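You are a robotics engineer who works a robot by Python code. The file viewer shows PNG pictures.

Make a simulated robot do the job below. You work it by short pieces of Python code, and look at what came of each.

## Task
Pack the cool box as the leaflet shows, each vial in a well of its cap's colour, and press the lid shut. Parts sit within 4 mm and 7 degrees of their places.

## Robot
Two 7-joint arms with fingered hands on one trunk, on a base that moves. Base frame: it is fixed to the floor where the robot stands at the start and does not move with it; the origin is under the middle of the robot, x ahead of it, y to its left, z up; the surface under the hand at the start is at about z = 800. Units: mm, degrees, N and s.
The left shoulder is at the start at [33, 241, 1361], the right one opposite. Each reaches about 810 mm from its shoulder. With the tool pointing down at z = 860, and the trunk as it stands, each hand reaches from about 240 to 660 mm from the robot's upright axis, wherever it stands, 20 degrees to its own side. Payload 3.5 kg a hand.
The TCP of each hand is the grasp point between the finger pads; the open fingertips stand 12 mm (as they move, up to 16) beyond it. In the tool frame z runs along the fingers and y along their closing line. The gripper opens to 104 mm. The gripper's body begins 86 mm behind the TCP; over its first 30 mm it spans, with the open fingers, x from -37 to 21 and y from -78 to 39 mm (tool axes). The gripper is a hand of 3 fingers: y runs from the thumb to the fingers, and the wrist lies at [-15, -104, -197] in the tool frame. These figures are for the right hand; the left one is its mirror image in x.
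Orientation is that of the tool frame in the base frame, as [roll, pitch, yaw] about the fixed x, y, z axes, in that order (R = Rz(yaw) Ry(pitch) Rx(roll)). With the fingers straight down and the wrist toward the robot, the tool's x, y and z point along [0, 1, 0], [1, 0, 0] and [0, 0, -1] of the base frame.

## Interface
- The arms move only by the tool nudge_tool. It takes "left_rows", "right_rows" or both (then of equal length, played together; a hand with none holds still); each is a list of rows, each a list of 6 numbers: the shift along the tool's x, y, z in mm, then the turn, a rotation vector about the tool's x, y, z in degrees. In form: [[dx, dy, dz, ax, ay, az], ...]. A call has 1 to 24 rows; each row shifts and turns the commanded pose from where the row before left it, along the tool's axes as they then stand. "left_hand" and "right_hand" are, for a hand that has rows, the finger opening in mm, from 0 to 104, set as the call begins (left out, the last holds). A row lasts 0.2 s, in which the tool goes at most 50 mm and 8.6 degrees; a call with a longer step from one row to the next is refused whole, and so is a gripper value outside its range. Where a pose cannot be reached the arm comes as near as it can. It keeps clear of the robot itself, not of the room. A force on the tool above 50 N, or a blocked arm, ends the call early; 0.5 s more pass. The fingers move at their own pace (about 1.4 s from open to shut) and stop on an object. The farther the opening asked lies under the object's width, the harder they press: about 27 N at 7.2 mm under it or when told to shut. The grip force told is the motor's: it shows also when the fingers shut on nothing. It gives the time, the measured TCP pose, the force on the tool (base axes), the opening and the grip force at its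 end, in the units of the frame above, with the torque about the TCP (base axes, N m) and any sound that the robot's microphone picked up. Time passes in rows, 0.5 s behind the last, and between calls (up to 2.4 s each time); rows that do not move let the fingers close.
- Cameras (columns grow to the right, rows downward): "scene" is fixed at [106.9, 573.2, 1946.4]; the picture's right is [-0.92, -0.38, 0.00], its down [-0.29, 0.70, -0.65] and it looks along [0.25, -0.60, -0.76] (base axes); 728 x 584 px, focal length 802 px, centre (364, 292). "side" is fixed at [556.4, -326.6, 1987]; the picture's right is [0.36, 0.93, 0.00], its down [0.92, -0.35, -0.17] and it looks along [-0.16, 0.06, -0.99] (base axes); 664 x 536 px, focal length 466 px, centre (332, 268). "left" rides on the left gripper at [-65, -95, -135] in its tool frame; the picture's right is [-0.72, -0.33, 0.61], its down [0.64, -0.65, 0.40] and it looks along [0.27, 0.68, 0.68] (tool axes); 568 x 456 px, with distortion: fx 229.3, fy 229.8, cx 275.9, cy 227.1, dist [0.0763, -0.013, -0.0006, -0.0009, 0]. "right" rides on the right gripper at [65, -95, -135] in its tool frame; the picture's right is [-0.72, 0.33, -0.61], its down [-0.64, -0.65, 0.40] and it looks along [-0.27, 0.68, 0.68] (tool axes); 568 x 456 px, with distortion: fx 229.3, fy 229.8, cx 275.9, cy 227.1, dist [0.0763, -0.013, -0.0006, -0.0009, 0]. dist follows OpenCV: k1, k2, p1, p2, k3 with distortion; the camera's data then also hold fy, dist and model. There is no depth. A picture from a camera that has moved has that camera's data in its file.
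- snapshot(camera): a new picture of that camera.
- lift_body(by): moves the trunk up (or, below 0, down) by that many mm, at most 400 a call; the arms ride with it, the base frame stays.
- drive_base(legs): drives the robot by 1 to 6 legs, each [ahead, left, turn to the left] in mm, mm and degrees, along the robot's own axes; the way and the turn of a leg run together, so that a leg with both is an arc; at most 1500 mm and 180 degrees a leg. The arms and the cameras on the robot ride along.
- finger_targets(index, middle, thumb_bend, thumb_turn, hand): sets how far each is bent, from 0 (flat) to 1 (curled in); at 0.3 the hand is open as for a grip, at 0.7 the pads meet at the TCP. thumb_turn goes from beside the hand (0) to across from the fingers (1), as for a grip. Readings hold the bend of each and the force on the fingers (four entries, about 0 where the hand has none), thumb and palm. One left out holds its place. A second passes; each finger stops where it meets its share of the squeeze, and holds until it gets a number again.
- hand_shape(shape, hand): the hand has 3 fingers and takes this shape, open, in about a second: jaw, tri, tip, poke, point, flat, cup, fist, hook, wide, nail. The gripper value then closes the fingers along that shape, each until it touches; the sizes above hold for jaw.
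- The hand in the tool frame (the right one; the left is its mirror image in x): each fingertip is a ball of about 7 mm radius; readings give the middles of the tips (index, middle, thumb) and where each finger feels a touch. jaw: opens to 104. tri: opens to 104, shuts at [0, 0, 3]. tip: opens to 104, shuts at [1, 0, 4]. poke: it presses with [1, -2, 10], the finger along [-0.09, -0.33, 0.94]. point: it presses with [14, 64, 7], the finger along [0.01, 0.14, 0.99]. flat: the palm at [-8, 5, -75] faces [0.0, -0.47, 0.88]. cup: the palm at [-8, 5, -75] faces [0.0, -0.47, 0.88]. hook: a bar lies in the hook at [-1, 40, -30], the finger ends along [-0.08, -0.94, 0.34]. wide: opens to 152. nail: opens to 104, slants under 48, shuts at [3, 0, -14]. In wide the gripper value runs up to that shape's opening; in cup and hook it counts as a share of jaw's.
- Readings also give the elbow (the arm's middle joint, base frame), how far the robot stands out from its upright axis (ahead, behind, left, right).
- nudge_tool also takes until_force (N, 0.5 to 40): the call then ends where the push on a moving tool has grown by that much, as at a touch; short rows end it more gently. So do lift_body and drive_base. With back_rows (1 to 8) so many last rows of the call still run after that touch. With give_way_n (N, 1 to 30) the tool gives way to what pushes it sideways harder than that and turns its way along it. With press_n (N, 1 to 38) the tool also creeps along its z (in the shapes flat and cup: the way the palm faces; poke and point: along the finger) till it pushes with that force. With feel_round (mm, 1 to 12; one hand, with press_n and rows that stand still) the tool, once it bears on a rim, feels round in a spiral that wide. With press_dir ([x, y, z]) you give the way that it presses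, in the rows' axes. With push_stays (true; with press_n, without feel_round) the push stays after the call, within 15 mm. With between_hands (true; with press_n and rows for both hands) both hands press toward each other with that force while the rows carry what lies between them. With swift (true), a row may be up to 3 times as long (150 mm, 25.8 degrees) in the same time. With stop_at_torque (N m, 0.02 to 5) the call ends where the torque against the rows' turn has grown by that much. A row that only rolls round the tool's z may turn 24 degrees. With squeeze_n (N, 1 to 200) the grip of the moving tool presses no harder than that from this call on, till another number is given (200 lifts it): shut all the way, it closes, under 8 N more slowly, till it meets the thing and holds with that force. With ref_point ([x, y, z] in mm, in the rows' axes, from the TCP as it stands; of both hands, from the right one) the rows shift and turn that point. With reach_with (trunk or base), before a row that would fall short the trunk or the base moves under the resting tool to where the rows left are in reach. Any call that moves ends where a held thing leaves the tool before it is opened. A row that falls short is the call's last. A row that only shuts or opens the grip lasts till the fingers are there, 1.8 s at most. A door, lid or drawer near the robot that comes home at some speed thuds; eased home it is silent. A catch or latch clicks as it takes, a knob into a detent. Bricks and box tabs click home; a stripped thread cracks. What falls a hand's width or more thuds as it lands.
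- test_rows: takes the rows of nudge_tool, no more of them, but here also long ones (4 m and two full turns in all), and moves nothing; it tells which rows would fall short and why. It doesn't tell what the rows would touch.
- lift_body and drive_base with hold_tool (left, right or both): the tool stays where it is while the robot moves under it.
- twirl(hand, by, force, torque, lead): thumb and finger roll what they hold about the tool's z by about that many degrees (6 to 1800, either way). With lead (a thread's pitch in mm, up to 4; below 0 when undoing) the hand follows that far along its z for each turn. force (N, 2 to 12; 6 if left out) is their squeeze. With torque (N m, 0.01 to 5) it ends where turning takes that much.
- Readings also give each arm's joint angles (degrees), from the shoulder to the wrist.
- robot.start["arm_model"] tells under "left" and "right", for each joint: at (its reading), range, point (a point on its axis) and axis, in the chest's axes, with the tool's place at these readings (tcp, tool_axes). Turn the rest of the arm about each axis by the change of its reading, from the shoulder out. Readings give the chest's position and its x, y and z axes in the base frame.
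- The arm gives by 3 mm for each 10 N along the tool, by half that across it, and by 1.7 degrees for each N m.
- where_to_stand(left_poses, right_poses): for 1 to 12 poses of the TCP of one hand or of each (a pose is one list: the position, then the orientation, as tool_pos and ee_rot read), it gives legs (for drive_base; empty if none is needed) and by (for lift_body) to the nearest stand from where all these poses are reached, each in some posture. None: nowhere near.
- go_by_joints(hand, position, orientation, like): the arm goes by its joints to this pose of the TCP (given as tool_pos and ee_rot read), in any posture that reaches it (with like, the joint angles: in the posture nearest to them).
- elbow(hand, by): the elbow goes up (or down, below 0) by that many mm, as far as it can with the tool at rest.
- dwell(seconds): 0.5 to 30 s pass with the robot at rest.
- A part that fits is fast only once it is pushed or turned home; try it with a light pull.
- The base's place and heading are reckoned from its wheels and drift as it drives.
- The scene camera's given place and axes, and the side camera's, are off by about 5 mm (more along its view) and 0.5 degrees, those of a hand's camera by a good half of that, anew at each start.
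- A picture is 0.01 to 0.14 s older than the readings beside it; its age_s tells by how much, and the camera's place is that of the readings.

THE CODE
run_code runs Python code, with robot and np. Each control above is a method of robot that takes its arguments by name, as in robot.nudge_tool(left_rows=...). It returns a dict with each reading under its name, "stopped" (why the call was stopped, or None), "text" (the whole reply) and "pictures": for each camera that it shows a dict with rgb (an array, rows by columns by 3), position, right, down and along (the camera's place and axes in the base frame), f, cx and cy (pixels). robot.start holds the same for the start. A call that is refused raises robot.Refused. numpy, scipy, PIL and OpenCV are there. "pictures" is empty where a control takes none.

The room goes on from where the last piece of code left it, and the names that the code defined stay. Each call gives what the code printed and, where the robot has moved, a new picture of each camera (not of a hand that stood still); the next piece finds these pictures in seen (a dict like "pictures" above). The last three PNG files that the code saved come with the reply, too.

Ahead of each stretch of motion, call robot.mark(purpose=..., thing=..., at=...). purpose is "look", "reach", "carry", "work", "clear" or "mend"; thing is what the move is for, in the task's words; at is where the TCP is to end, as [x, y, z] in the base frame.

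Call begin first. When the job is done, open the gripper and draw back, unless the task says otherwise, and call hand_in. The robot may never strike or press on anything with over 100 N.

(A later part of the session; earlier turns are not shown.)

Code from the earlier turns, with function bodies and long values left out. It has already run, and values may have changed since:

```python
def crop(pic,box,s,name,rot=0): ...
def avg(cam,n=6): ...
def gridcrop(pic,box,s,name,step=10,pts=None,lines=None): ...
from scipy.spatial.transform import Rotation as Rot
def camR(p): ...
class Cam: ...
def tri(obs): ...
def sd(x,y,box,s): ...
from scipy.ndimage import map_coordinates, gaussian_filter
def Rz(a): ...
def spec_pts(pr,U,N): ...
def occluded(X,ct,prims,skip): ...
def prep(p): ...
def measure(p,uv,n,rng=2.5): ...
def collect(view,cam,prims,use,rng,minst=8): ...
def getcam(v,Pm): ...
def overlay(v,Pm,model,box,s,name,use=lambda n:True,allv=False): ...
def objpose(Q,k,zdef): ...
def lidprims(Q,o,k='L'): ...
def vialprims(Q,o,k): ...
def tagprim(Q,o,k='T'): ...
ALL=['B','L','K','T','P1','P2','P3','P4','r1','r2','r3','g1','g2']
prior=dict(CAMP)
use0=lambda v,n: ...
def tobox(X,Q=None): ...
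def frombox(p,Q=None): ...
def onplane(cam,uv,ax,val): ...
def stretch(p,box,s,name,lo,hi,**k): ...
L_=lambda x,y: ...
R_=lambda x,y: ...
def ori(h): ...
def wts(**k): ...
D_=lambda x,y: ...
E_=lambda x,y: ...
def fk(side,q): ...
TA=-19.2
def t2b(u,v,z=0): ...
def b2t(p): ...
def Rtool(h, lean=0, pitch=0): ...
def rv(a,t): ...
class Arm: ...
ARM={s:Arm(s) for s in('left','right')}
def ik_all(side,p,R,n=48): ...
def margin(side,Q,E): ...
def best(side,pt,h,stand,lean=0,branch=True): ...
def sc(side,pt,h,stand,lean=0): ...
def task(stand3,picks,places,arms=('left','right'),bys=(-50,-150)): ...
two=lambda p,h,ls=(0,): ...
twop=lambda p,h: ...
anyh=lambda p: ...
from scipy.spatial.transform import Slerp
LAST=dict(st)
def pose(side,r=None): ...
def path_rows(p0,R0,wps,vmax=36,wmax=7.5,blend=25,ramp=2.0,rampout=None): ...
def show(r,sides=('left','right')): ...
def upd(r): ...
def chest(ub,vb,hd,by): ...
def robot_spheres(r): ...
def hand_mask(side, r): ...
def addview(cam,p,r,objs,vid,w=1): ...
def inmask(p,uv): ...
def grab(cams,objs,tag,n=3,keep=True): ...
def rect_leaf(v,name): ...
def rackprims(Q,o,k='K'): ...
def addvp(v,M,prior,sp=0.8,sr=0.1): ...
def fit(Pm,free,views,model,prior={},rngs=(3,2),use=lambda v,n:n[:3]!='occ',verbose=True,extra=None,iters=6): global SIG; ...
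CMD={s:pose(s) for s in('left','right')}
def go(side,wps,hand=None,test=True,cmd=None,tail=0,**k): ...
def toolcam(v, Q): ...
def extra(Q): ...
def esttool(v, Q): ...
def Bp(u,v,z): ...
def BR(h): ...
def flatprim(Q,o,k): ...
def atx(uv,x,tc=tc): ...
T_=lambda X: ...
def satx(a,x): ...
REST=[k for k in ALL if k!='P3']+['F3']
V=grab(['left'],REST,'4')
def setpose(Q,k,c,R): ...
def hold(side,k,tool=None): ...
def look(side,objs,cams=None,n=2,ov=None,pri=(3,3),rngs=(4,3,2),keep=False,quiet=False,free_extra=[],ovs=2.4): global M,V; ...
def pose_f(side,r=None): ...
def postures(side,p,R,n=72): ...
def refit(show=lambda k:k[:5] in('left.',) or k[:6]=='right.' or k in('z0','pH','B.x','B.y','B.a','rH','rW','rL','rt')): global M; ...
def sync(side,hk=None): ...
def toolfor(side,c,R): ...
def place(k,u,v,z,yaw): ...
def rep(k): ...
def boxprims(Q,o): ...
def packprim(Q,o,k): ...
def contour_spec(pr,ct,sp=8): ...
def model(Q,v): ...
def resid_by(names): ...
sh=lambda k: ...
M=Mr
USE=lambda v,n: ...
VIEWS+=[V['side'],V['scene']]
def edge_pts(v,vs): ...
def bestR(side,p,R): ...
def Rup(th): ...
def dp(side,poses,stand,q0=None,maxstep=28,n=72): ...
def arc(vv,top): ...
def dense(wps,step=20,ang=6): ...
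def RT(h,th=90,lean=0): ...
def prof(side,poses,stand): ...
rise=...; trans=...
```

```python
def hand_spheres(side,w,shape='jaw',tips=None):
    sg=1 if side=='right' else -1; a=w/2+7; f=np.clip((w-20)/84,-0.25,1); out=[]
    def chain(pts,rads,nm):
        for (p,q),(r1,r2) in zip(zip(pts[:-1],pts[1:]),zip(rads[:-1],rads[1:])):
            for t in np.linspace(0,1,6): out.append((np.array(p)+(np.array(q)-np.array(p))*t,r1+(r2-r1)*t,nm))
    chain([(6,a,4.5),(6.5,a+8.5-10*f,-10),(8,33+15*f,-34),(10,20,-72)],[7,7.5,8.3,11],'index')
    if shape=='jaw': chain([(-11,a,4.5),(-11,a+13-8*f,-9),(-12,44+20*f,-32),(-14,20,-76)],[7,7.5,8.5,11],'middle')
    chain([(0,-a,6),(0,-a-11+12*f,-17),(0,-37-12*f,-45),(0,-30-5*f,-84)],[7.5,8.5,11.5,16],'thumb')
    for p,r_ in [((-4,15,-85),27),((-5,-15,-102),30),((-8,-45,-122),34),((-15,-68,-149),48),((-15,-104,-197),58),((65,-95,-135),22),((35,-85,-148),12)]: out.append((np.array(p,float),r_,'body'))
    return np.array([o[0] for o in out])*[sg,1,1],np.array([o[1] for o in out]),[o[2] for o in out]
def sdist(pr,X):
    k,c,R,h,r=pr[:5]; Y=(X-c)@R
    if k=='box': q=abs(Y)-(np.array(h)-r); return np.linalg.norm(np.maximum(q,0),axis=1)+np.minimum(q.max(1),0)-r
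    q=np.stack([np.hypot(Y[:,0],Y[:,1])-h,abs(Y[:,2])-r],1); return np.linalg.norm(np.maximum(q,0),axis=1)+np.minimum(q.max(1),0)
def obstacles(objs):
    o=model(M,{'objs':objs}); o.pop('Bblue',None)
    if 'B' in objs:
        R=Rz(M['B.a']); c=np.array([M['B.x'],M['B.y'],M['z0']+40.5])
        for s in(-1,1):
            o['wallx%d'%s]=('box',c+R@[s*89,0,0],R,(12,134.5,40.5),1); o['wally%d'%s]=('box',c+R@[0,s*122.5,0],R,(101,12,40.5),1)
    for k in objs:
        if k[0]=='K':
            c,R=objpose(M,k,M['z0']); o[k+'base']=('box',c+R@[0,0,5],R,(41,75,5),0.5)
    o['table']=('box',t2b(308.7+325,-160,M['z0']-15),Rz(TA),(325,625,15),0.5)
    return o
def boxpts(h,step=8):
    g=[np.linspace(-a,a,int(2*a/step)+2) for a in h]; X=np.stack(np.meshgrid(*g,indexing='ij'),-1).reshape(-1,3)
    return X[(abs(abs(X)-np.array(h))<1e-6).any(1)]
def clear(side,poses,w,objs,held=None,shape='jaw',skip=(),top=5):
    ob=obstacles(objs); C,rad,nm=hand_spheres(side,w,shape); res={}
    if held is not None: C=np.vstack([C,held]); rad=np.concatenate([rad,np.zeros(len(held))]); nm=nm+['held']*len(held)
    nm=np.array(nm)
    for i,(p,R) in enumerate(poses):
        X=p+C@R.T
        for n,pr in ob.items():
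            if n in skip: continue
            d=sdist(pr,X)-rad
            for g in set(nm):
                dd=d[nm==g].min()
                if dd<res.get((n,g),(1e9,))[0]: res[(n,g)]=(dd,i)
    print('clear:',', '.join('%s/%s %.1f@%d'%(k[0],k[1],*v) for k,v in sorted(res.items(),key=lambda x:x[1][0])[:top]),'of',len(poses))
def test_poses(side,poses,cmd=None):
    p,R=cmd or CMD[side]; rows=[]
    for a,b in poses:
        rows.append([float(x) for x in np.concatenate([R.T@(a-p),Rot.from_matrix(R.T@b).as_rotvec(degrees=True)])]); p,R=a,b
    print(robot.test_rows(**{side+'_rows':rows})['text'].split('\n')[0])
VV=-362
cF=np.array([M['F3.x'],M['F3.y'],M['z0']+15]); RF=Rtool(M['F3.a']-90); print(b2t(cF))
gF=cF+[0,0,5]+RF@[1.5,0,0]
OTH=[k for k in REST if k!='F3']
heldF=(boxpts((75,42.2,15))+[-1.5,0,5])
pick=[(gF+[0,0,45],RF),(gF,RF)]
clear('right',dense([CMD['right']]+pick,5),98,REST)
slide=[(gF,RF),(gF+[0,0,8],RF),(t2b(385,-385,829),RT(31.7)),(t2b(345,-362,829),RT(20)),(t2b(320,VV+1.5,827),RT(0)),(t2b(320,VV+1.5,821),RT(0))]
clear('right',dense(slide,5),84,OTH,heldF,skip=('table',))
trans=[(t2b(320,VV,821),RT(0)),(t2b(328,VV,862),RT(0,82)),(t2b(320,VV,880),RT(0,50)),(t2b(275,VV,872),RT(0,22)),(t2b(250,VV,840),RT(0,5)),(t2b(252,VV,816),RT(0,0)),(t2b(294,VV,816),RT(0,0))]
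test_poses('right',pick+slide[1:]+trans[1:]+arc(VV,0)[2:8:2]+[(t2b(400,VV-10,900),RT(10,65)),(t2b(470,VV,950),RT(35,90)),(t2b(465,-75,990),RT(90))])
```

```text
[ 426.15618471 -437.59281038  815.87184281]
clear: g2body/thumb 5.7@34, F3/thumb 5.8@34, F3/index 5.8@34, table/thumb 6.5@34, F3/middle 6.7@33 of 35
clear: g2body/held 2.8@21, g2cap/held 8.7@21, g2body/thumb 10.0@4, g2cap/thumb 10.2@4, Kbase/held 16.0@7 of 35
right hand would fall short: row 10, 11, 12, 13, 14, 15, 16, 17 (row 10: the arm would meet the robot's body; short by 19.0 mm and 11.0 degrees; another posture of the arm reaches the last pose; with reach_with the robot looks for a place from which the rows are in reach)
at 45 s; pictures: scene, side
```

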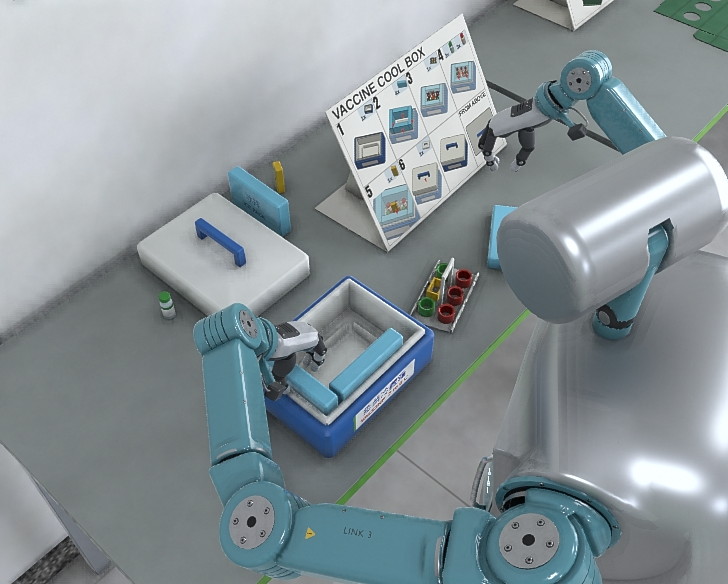

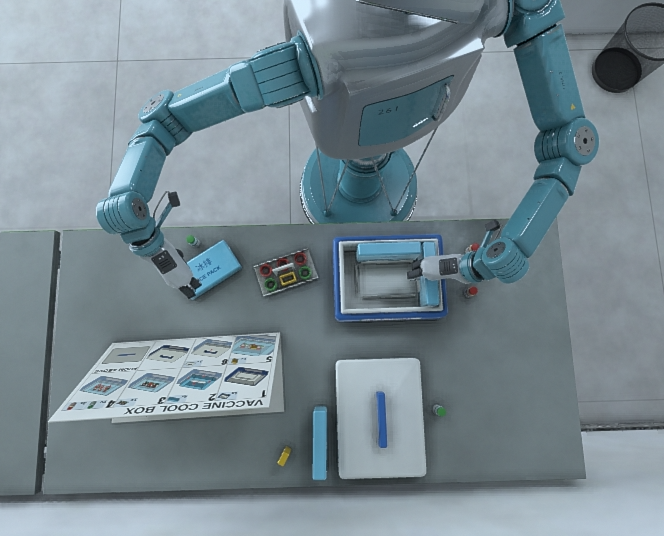

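```python
pre=pick[1:]+[slide[3],slide[-1]]
for h in(20,35,50):
    tr=[(t2b(328,VV,862),RT(h*0.4,82)),(t2b(320,VV,885),RT(h,50)),(t2b(275,VV-10,872),RT(h,22)),(t2b(250,VV-10,840),RT(h*.7,5)),(t2b(252,VV,816),RT(0,0)),(t2b(294,VV,816),RT(0,0))]
    print(h,end=' '); test_poses('right',pre+tr+arc(VV,0)[2:8:2]+[(t2b(400,VV-10,900),RT(h,55)),(t2b(470,VV,950),RT(h+10,90)),(t2b(465,-75,990),RT(90))])
# option: stand it on its end, then take it across its thickness
def Gseq(uc,vc,h1,l0,side2,l2):
    s=-1 if l0<0 else 1
    p0=(gF+[0,0,45],RT(31.7,90,l0)); p1=(gF,RT(31.7,90,l0)); p2=(t2b(uc,vc,828),RT(h1,90,l0)); p3=(t2b(uc,vc,870),RT(h1,90,l0-s*45)); p4=(t2b(uc,vc,879),RT(h1,90,l0-s*90))
    back=(p4[0]-50*p4[1][:,2],p4[1]); d=Rz(TA+h1)@[1,0,0]
    h2=h1+90*side2; l=-side2*l2; R2=RT(h2,90,l); g=t2b(uc,vc,876)-20*d
    return [p0,p1,p2,p3,p4,back],[(g-60*R2[:,2],R2),(g,R2),(g+[0,0,20],RT(h2,90,l+side2*45)),(g+[0,0,10],RT(h2,90,l+side2*90))]
for (uc,vc,h1,l0,s2,l2) in [(490,-430,0,-30,-1,72),(490,-430,0,-45,-1,72),(500,-430,30,-40,-1,72),(500,-420,60,-40,-1,72),(500,-420,60,-45,1,55),(500,-420,90,40,-1,72),(500,-420,60,40,-1,72),(500,-420,30,40,-1,72)]:
    a,b=Gseq(uc,vc,h1,l0,s2,l2); print((uc,vc,h1,l0,s2,l2),prof('right',dense(a),None)[0],prof('right',dense(b),None)[0],end=' '); test_poses('right',a+b)
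```

```text
20 right hand would fall short: row 8, 9, 10, 11, 12, 13, 14, 15 (row 8: the arm would meet the robot's body; short by 15.0 mm and 9.0 degrees; another posture of the arm reaches the last pose; with reach_with the robot looks for a place from which the rows are in reach)
35 right hand would fall short: row 8, 9, 10, 11, 12, 13 (row 8: the arm would meet the robot's body; short by 8.0 mm and 7.0 degrees; another posture of the arm reaches the last pose; with reach_with the robot looks for a place from which the rows are in reach)
50 right hand would fall short: row 8, 9, 10, 11, 12, 13 (row 8: the arm would meet the robot's body; short by 5.0 mm and 7.0 degrees; another posture of the arm reaches the last pose; with reach_with the robot looks for a place from which the rows are in reach)
(490, -430, 0, -30, -1, 72) 16 12 every row is in reach
(490, -430, 0, -45, -1, 72) 12 12 every row is in reach
(500, -430, 30, -40, -1, 72) u 18 right hand would fall short: row 6, 7 (row 6: the arm is stretched; short by 51.0 mm and 0.0 degrees; another posture of the arm reaches the last pose; with reach_with the robot looks for a place from which the rows are in reach)
(500, -420, 60, -40, -1, 72) u 23 right hand would fall short: row 5, 6, 7 (row 5: the arm is stretched; short by 3.0 mm and 15.0 degrees; another posture of the arm reaches the last pose; with reach_with the robot looks for a place from which the rows are in reach)
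(500, -420, 60, -45, 1, 55) u u right hand would fall short: row 5, 6, 7, 8, 9 (row 5: the arm is stretched; short by 2.0 mm and 9.0 degrees; another posture of the arm reaches the last pose; with reach_with the robot looks for a place from which the rows are in reach)
(500, -420, 90, 40, -1, 72) u u right hand would fall short: row 3, 4, 7, 8 (row 3: the arm is stretched; short by 50.0 mm and 37.0 degrees; another posture of the arm reaches the last pose; with reach_with the robot looks for a place from which the rows are in reach)
(500, -420, 60, 40, -1, 72) u 23 right hand would fall short: row 3, 4 (row 3: the arm is stretched; short by 34.0 mm and 12.0 degrees; another posture of the arm reaches the last pose; with reach_with the robot looks for a place from which the rows are in reach)
(500, -420, 30, 40, -1, 72) 6 17 every row is in reach
at 45 s; pictures: scene, side
```

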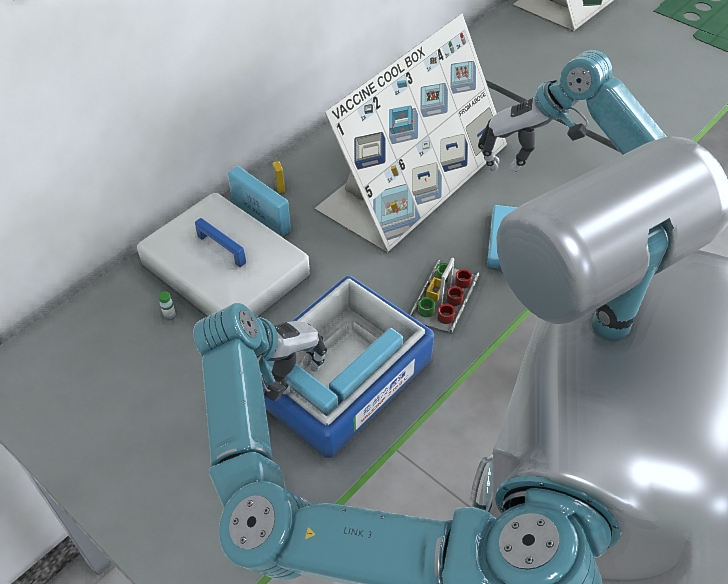

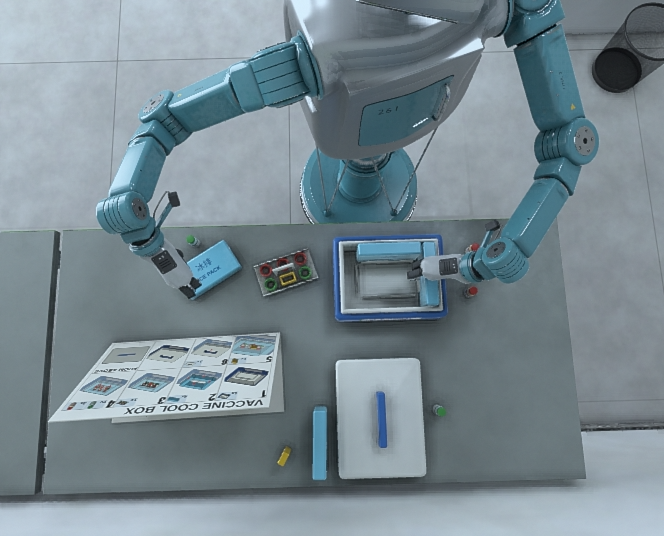

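```python
uc,vc=492,-432; hF=M['F3.a']-90-TA
R1=RT(hF,90,-30); g1=cF+[0,0,1]-R1@[0,-0.5,3.5]
heldF=(boxpts((42.2,75,15))@Rz(M['F3.a']-90).T+cF-g1)@R1
cT=R1.T@(cF-g1)
def atc(c,R): return (np.array(c)-R@cT,R)
pickF=[(g1-55*R1[:,2],R1),(g1,R1)]
clear('right',dense([CMD['right']]+pickF,5),98,REST)
def low(l):
    t=np.radians(l); return M['z0']+75*np.sin(t)+15*np.cos(t)
standup=[(g1,R1),atc(cF+[0,0,6],R1),atc(t2b(uc,vc,M['z0']+22),RT(0,90,-30))]+[atc(t2b(uc,vc,low(l)+6),RT(0,90,l-30)) for l in(15,30,45,60,75,90)]+[atc(t2b(uc,vc,M['z0']+75),RT(0,90,60))]
clear('right',dense(standup,5),84,OTH,heldF,top=7)
M.update({'PE.x':t2b(uc,vc)[0],'PE.y':t2b(uc,vc)[1],'PE.z':M['z0']+75})
def endprim(Q,o,k):
    c,R=objpose(Q,k,Q['z0']); o[k]=('box',c+R@[0,0,Q['pL']/2],R,(Q['pH']/2,Q['pW']/2,Q['pL']/2),Q['pr'])
_model3=model
def model(Q,v):
    objs=v.get('objs',ALL); vv={'objs':[k for k in objs if k[0]!='E']}; o=_model3(Q,vv)
    for k in objs:
        if k[0]=='E': endprim(Q,o,k)
    return o
for a in 'xyz': M.pop('PE.'+a)
M.update({'E3.x':t2b(uc,vc)[0],'E3.y':t2b(uc,vc)[1],'E3.a':TA})
R2=RT(-90,90,82); g2=t2b(uc-42.2+22,vc,M['z0']+75)-R2@[0,-0.5,3.5]
e=standup[-1]
regrip=[e,(e[0]-48*e[1][:,2],e[1]),(t2b(425,vc-65,915),RT(-40,90,70)),(t2b(400,vc-12,893),RT(-80,90,80)),(g2-55*R2[:,2],R2),(g2,R2)]
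clear('right',dense(regrip,5),98,OTH+['E3'],top=8)
c2=R2.T@(t2b(uc,vc,M['z0']+75)-g2); heldE=(boxpts((42.2,15,75))@Rz(TA).T+t2b(uc,vc,M['z0']+75)-g2)@R2
turn=[(g2,R2)]+[(lambda R,l:(t2b(uc,vc,M['z0']+6+75*np.cos(np.radians(l))+42.2*np.sin(np.radians(l)))-R@c2,R))(RT(-90,90,82-l),l) for l in(0,15,30,45,60,75,90)]
clear('right',dense(turn,5),28,OTH,heldE,top=7)
test_poses('right',pickF+standup[2:3]+standup[5::2]+regrip[1:]+turn[3::2]+[(t2b(500,-380,985),RT(-60,90,-8)),(t2b(526,20,985),RT(0,90,-8))])
```

```text
clear: F3/index 4.0@38, F3/thumb 5.1@38, table/index 5.1@38, g2body/thumb 5.3@38, table/thumb 6.3@38 of 39
clear: table/held -0.0@38, table/index 5.1@0, table/thumb 6.3@0, g2body/thumb 10.3@0, g2cap/thumb 12.3@2, table/middle 13.6@0, g2body/held 27.0@0 of 39
clear: E3/index 4.1@0, E3/thumb 5.1@0, E3/middle 7.2@1, g2cap/body 10.0@50, g2cap/middle 13.1@47, g2body/body 27.6@51, g2body/middle 32.0@48, table/body 33.4@55 of 56
clear: table/held 0.0@0, g2cap/body 14.9@0, occleaf/held 26.6@21, g2cap/middle 26.8@0, g2body/body 29.8@0, table/body 33.4@0, g2body/middle 38.5@0 of 22
right hand would fall short: row 16 (row 16: joint 2, 3 at its end (1 is at the shoulder); short by 280.0 mm and 42.0 degrees; another posture of the arm reaches the last pose; with reach_with the robot looks for a place from which the rows are in reach)
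at 45 s; pictures: scene, side
```

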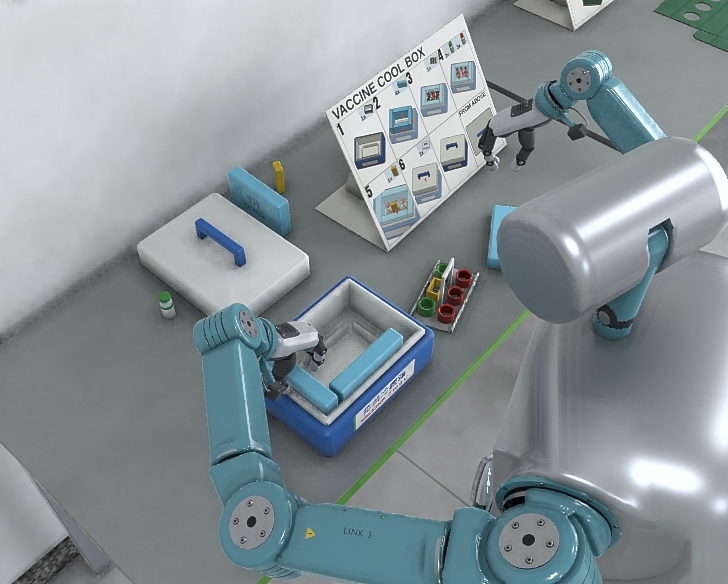

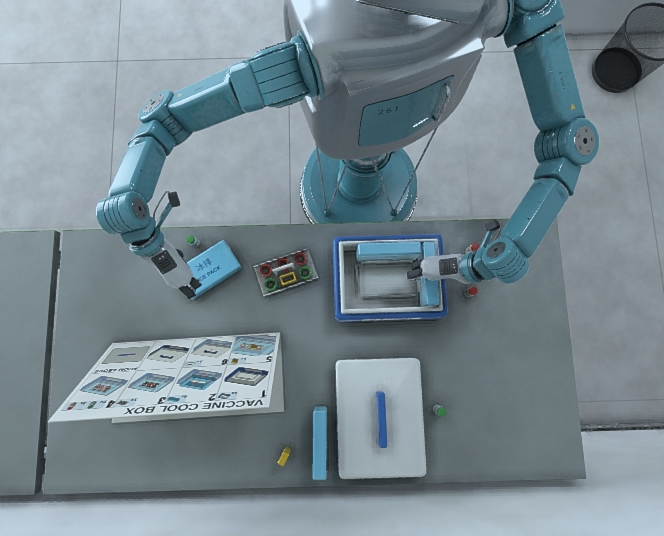

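```python
pre=pickF[1:]+standup[2:3]+standup[5::2]+regrip[1:]+turn[3::2]
for post in ([(t2b(500,-440,930),RT(0,90,-8)),(t2b(526,-230,985),RT(10,90,-8)),(t2b(526,20,985),RT(0,90,-8))],
             [(t2b(520,-440,930),RT(-45,90,-8)),(t2b(520,-440,960),RT(30,90,-8)),(t2b(526,-230,985),RT(60,90,-8)),(t2b(465,-75,985),RT(90,90,-8))],
             [(t2b(490,-300,985),RT(-90,90,-8)),(t2b(465,-75,985),RT(-90,90,-8)),(t2b(465,-75,905),RT(-90,90,-8))]):
    test_poses('right',pre+post)
b,qs=dp('right',dense(standup[-1:]+regrip[1:]+turn[1:]),None); print(b); print(qs[::4].round())
```

```text
right hand would fall short: row 16 (row 16: joint 2, 3 at its end (1 is at the shoulder); short by 203.0 mm and 8.0 degrees; another posture of the arm reaches the last pose; with reach_with the robot looks for a place from which the rows are in reach)
every row is in reach
right hand would fall short: row 15, 16 (row 15: joint 2, 3 at its end (1 is at the shoulder); short by 179.0 mm and 0.0 degrees; another posture of the arm reaches the last pose; with reach_with the robot looks for a place from which the rows are in reach)
7.524682383882365
[[-17.  51.  38.  57. 125. -76. -27.]
 [  2.  42.  69.  54.  87. -98. -20.]
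 [  7.  22.  93.  80.  73. -99.  -4.]
 [ 20.   6. 109. 102.  64. -96.   1.]
 [ 41.  -7. 128. 117.  59. -89.  -7.]
 [ 56. -15. 135. 118.  63. -73. -20.]
 [ 63. -14. 133. 119.  52. -70. -24.]
 [ 80.  -9. 132. 132.  23. -70. -32.]
 [ 87. -13. 119. 133.  -8. -54. -28.]
 [ 90. -15. 111. 124. -46. -40. -12.]
 [ 79. -15.  97. 107. -84. -50.  19.]]
at 45 s; pictures: scene, side
```

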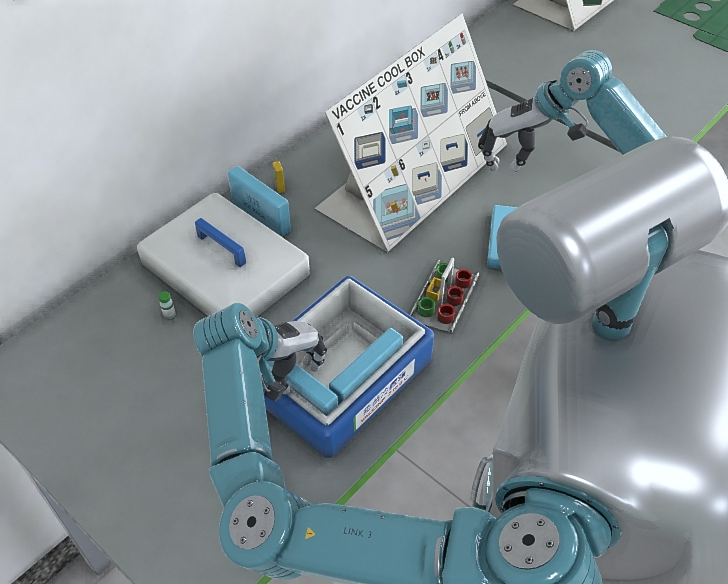

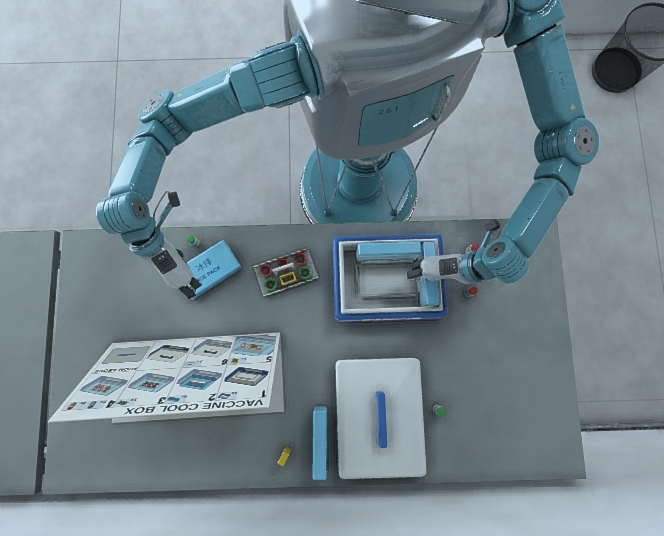

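```python
def go2(wl,wr,lh=None,rh=None,pl={},pr={},**k):
    a,Pl,Rl=path_rows(*CMD['left'],wl,**pl); b,Pr,Rr=path_rows(*CMD['right'],wr,**pr)
    n=max(len(a),len(b)); a+=[[0.]*6]*(n-len(a)); b+=[[0.]*6]*(n-len(b)); assert n<=24,n
    tx=robot.test_rows(left_rows=a,right_rows=b)['text']
    if 'every row is in reach' not in tx: raise RuntimeError(tx)
    if lh is not None: k['left_hand']=lh
    if rh is not None: k['right_hand']=rh
    r=upd(robot.nudge_tool(left_rows=a,right_rows=b,**k)); show(r)
    for s,P_,R_ in(('left',Pl,Rl),('right',Pr,Rr)):
        CMD[s]=(P_[-1],R_[-1]) if not r['stopped'] else pose(s,r); print(s,'err',(pose(s,r)[0]-P_[-1]).round(1))
    return r
p0,R0=CMD['left']
wl=[(p0+[0,0,45],R0),(t2b(440,270,1000),RT(-45))]
robot.mark(purpose='mend',thing='ice pack',at=g1.round().tolist())
r=go2(wl,[(g1-60*R1[:,2]+[0,0,10],R1),(g1-12*R1[:,2],R1)],rh=98,pl=dict(vmax=30),pr=dict(vmax=22,wmax=6,blend=15),squeeze_n=200)
look('right',REST,cams=['side'],ov=True,keep=True,free_extra=['F3.x','F3.y','F3.a'])
```

```text
left pos [504.4, 110.1, 1000.2] rot [179.9, -0.1, 25.9] F [-0.1, -0.1, 0.4] T [0.02, -0.01, -0.01] w 42.3 gf 0.0
   tips [[-5.9, 29.3, 3.6], [10.9, 29.2, 3.3], [-0.1, -30.1, 3.7]] ff [0.0, 0.0, 0.0, 0.0, 0.0, 0.1] q [77.6, 41.7, -66.0, 102.2, 83.1, -66.6, -8.5]
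right pos [255.8, -546.2, 831.8] rot [-179.8, 30.0, 102.6] F [-0.7, 0.3, 0.3] T [0.0, 0.03, -0.02] w 96.2 gf 0.1
   tips [[6.2, 54.1, 3.3], [-11.2, 56.3, 4.2], [0.0, -57.4, 1.0]] ff [0.1, 0.0, 0.0, 0.0, 0.2, 0.1] q [-35.2, 17.7, 47.1, 124.0, 43.8, -52.7, -48.0]
  | left joints allow a turn about the tool's z of: [150.0, -180.0]
  | right joints allow a turn about the tool's z of: [30.0, -200.0]
left err [ 0.1 -0.2  0.2]
right err [-1.5 -0.5  1.5]
[('right23', 159, 0.28), ('side23', 677, 0.18)]
F3.x 258.35±0.21; F3.y -553.35±0.23; F3.a 102.79±0.21
tool [ 256.9 -546.2  831.1] box [ -43.7 -448.1  831.1] vs cmd [-0.5 -0.5  0.8] [-0.06 -0.09  0.02] vs reading [ 1.1  0.  -0.7]
at 48 s; pictures: scene, right, left, side, a.png
```

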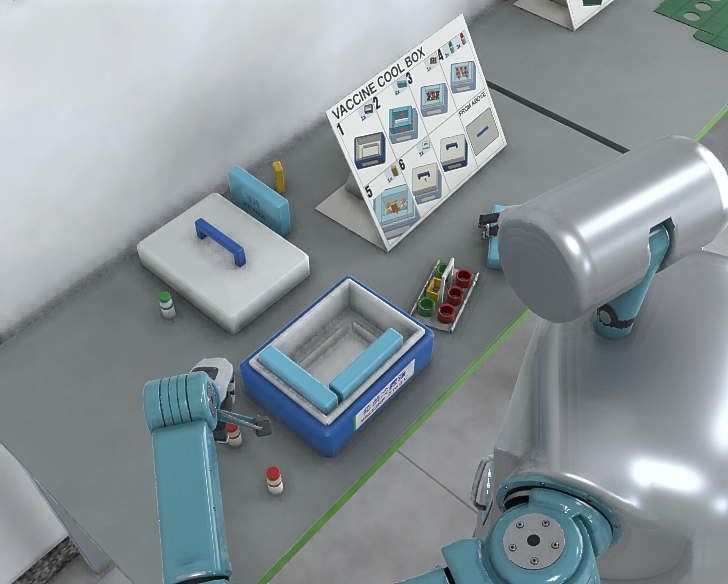

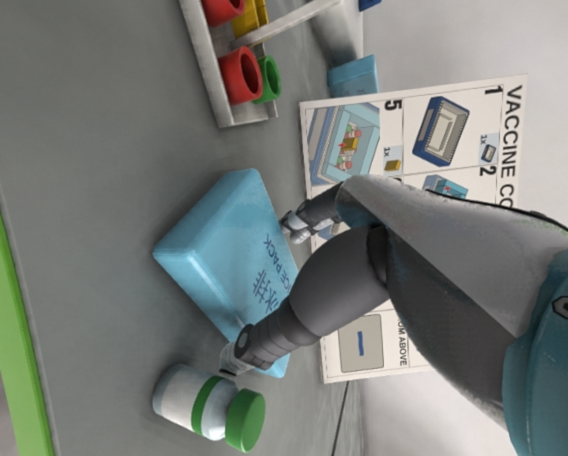

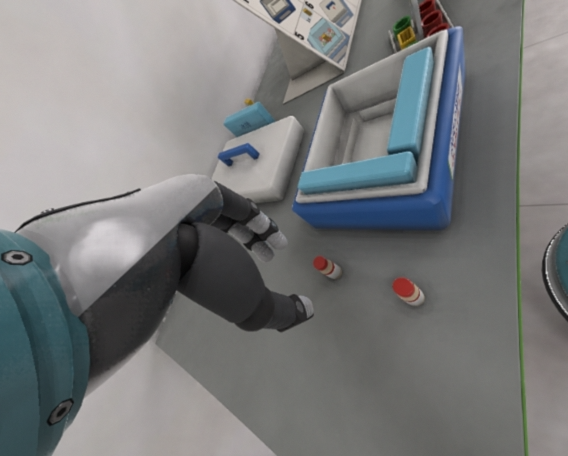

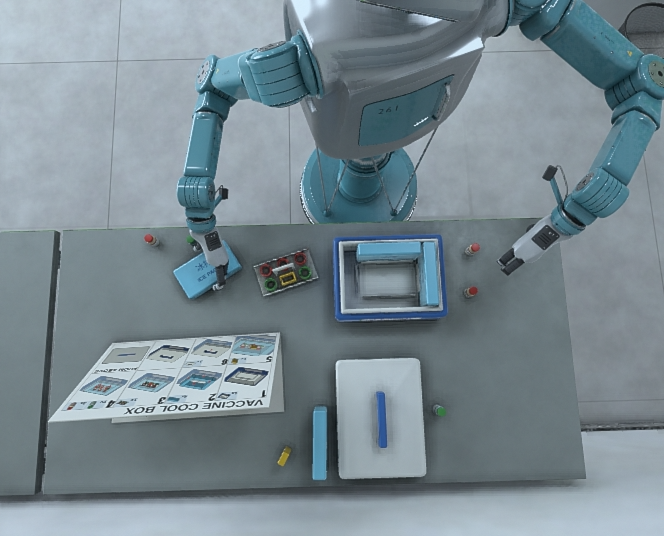

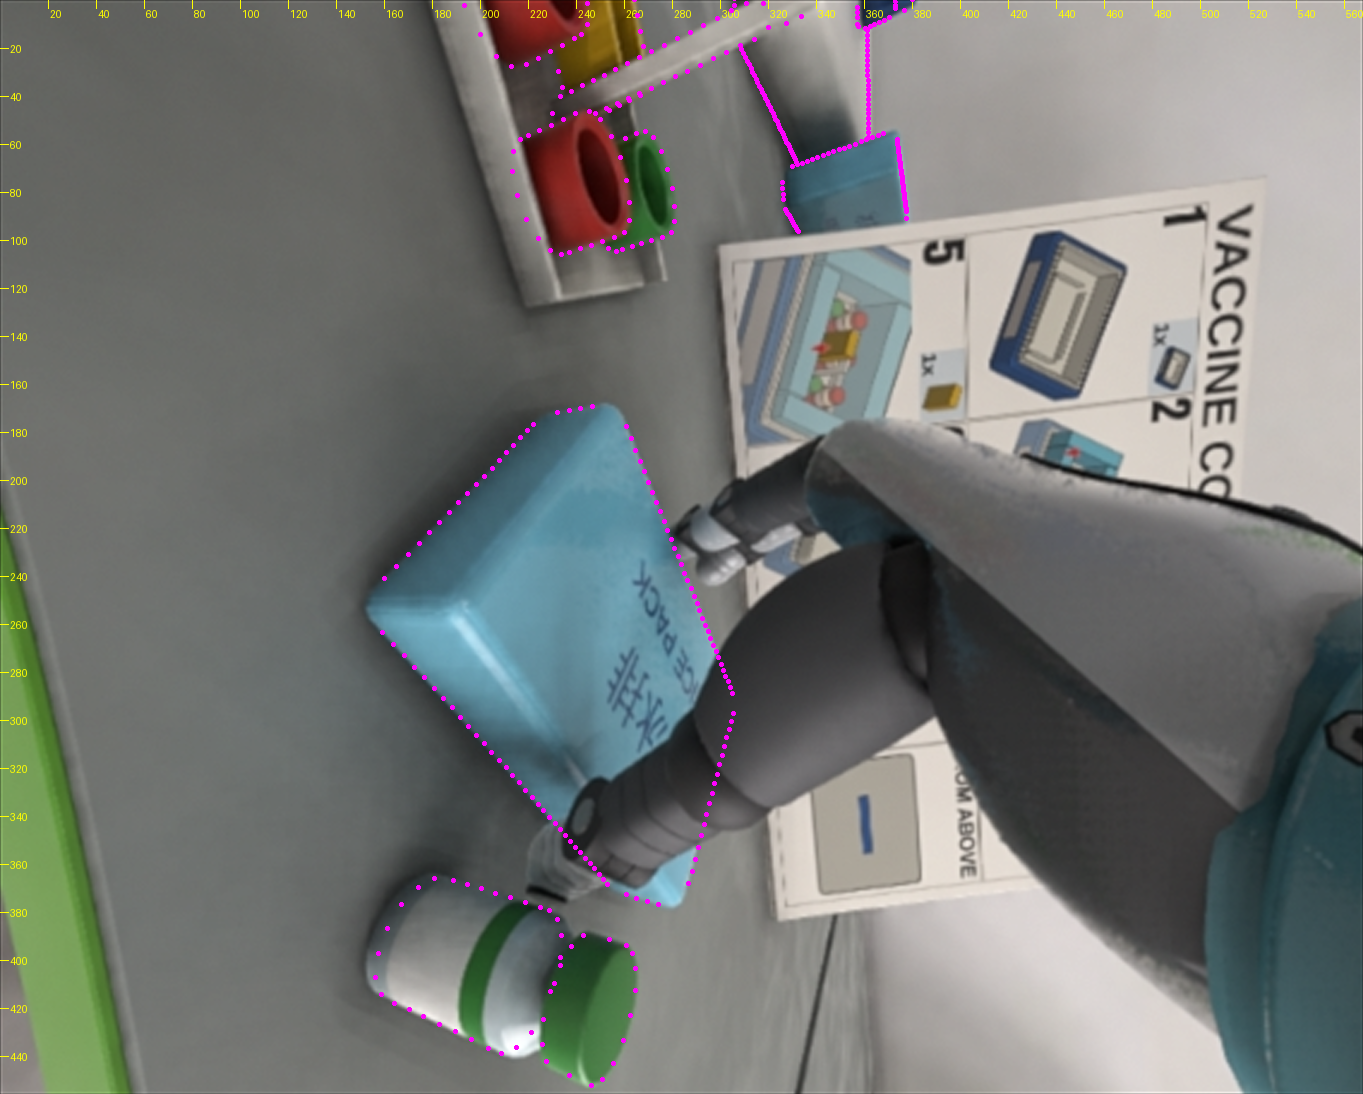

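```python
VL=look('left',REST,keep=True,quiet=True); CMD['left']=VL
vr=[v for v in VIEWS if v['cam']=='right'][-1]
refit(); CMD['right']=esttool(vr,M); rep('PL'); rep('PN')
cF=np.array([M['F3.x'],M['F3.y'],M['z0']+15]); hF=M['F3.a']-90-TA
R1=RT(hF,90,-30); g1=cF+[0,0,0.5]-R1@[0,-0.7,2.8]
r=go('right',[(g1,R1)],vmax=6,ramp=0,until_force=5)
if not r['stopped']:
    r=upd(robot.nudge_tool(right_rows=[[0]*6]*3,right_hand=0)); show(r,['right']); print(r.get('right_touch'))
    hold('right','F3'); REST.remove('F3'); look('right',REST,ov=True)
```

```text
[('scene0', 666, 0.13), ('side0', 770, 0.15), ('left0', 381, 0.09), ('right0', 440, 0.14), ('left1', 287, 0.11), ('right1', 289, 0.15), ('scene1', 574, 0.12), ('right2', 185, 0.11), ('right3', 385, 0.15), ('side3', 720, 0.15), ('left4', 106, 0.12), ('left15', 408, 0.11), ('side15', 692, 0.16), ('left19', 137, 0.2), ('scene19', 503, 0.13), ('side19', 656, 0.16), ('left20', 475, 0.16), ('side20', 608, 0.16), ('scene20', 416, 0.13), ('right23', 158, 0.28), ('left24', 402, 0.18)]
left.x -0.36±0.46; left.y -2.11±0.40; left.z -4.18±0.53; left.a -0.24±0.06; left.b -0.09±0.06; left.c 0.06±0.06; right.x -1.54±0.50; right.y -1.47±0.47; right.z 1.51±0.82; right.a -0.11±0.07; right.b 0.16±0.07; right.c -0.15±0.07; z0 800.98±0.55; pH 84.60±0.24; B.x 444.89±0.41; B.y -136.94±0.36; B.a -19.13±0.08; rW 174.39±0.33; rL 240.82±0.37; rH 87.29±0.47; rt 10.32±0.22
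PL box [5.000e-01 9.380e+01 8.223e+02] yaw -0.07 tilt 0.08 -0.29
PN box [-6.170e+01 -3.000e-01  8.225e+02] yaw -89.79 tilt 0.23 -0.26
right pos [258.0, -551.2, 818.6] rot [-179.9, 30.0, 102.5] F [0.7, 0.4, 1.3] T [0.03, -0.03, 0.0] w 96.2 gf 0.1
   tips [[6.4, 54.7, 3.9], [-11.2, 56.3, 4.2], [0.0, -57.4, 1.0]] ff [1.5, 0.1, 0.0, 0.0, 0.1, 0.0] q [-34.4, 18.0, 45.8, 121.0, 43.8, -50.5, -49.4]
  | right joints allow a turn about the tool's z of: [30.0, -190.0]
   err [-0.8  0.4 -0.3] [-0.02  0.08 -0.14] rows 3 t 48.6
right pos [258.3, -550.6, 817.7] rot [-179.8, 30.0, 102.6] F [-1.1, -0.3, 1.2] T [0.02, -0.03, -0.02] w 88.7 gf 27.2
   tips [[5.6, 51.0, 4.9], [-10.6, 46.7, 3.2], [-0.4, -48.2, 4.3]] ff [10.5, 5.3, 0.1, 0.0, 17.2, 0.1] q [-34.4, 18.0, 45.9, 121.0, 43.8, -50.5, -49.4]
  | right joints allow a turn about the tool's z of: [30.0, -190.0]
[[7.9, 41.5, -15.5], [-10.6, 40.4, 4.4], [0.4, -42.9, -6.9]]
[('right25', 140, 0.24)]

held in tool [ 6.8 -3.  16. ] box frame [ -41.6 -456.   800.6] yaw 122.56 tilt -0.27 -0.14 sig [np.float64(0.49), np.float64(0.34), np.float64(0.36), np.float64(0.25), np.float64(0.65), np.float64(0.39)]
tool [ 258.6 -551.4  817.8] box [ -40.2 -452.6  817.8] vs cmd [-0.2  0.3 -1.1] [-0.07 -0.   -0.04] vs reading [ 0.3 -0.8  0.1]
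at 50 s; pictures: scene, right, side, a.png
```

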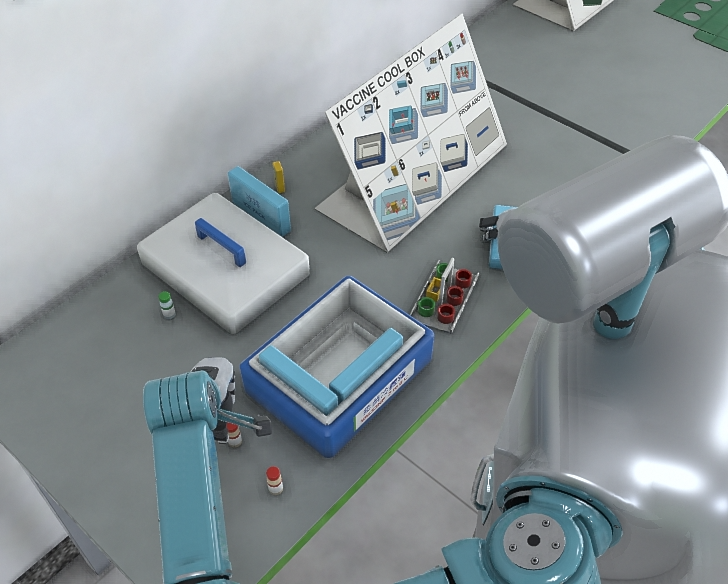

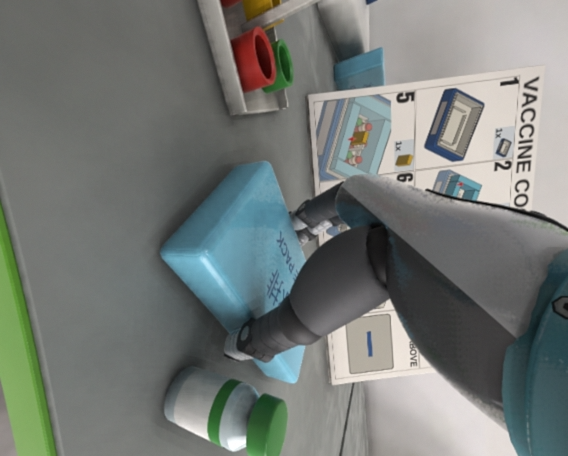

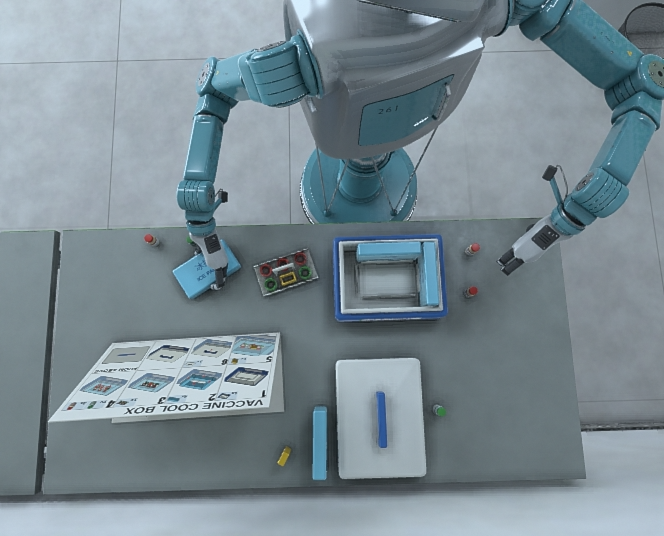

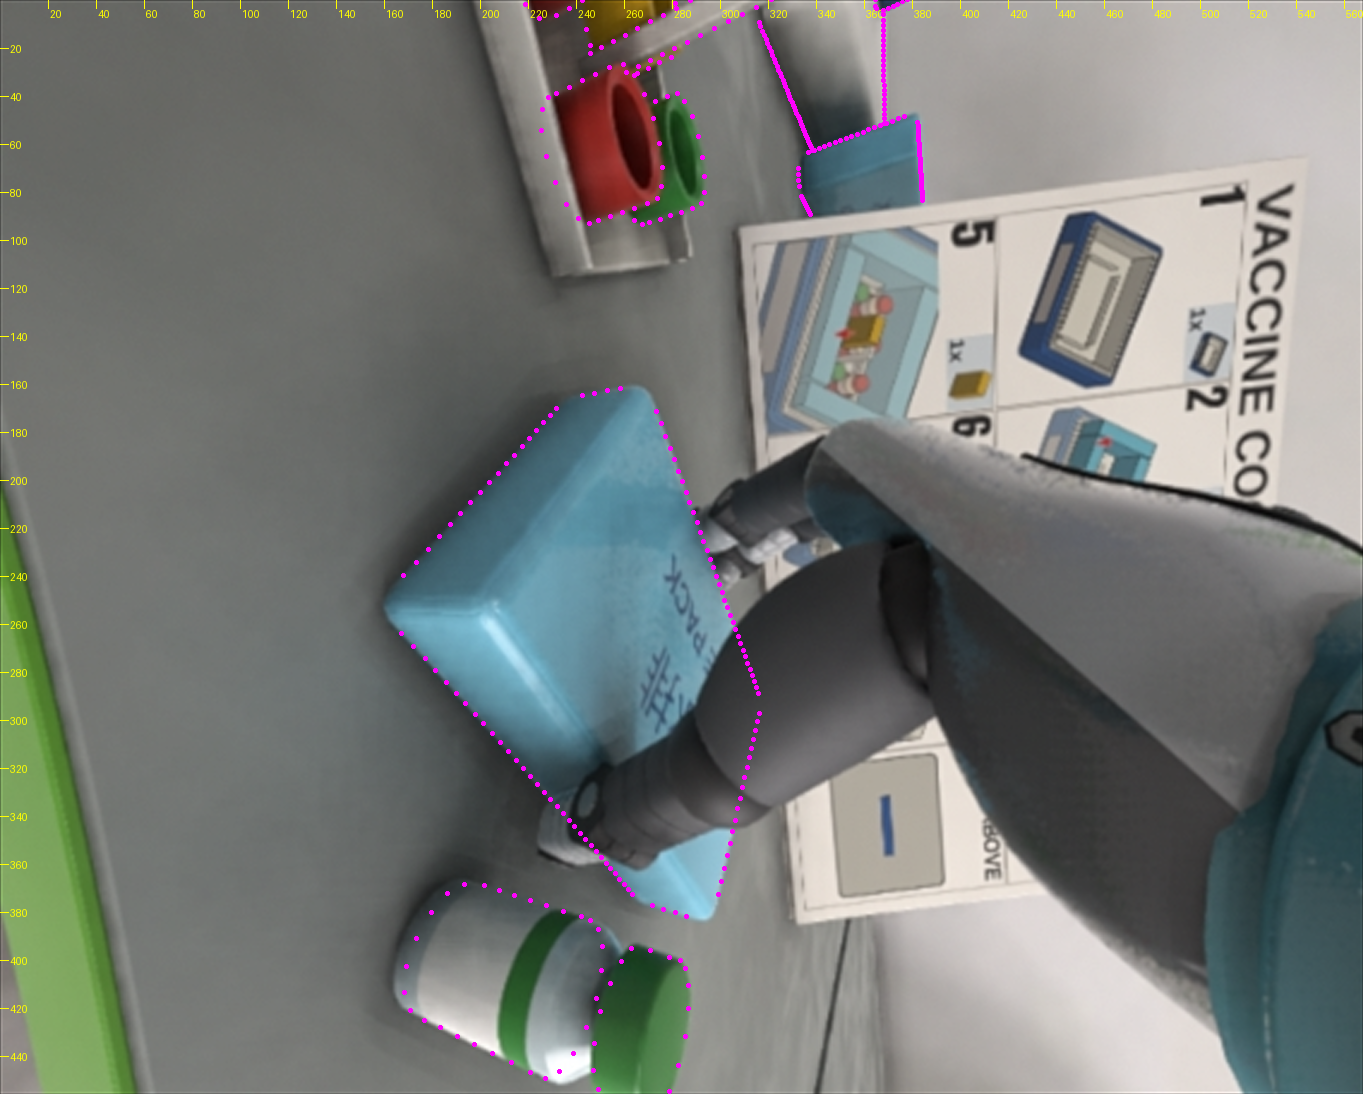

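```python
CMD['right']=esttool(V['right'],M); p0,R0=CMD['right']
r=go('right',[(p0+[0,0,7],R0)],vmax=3,ramp=0,tail=3); print(r.get('right_touch'),r.get('right_mean force'))
look('right',REST,ov=True)
```

```text
right pos [259.1, -550.7, 825.4] rot [180.0, 30.1, 102.4] F [0.1, -0.4, -2.9] T [0.03, 0.03, -0.03] w 86.4 gf 27.2
   tips [[5.9, 49.2, 4.7], [-10.6, 46.7, 3.2], [-0.1, -48.0, 4.2]] ff [16.5, 10.7, 0.0, 0.2, 27.7, 0.0] q [-34.6, 18.5, 46.5, 122.0, 44.0, -51.6, -48.6]
  | right joints allow a turn about the tool's z of: [30.0, -200.0]
   err [0.5 0.7 0.6] [-0.03 -0.02 -0.15] rows 6 t 51.3
[[7.2, 41.0, -15.3], [-11.3, 42.2, 3.8], [1.4, -43.1, -2.5]] [0.07, -0.03, -3.21]
[('right26', 144, 0.28)]

held in tool [ 7.  -2.5 15.9] box frame [ -40.1 -455.3  807.7] yaw 122.51 tilt -0.32 -0.29 sig [np.float64(0.54), np.float64(0.35), np.float64(0.35), np.float64(0.25), np.float64(0.76), np.float64(0.44)]
tool [ 259.9 -551.6  824.9] box [ -38.9 -452.4  824.9] vs cmd [ 1.2 -0.2  0.1] [ 0.05  0.02 -0.05] vs reading [ 0.8 -0.9 -0.5]
at 51 s; pictures: scene, right, side, a.png
```

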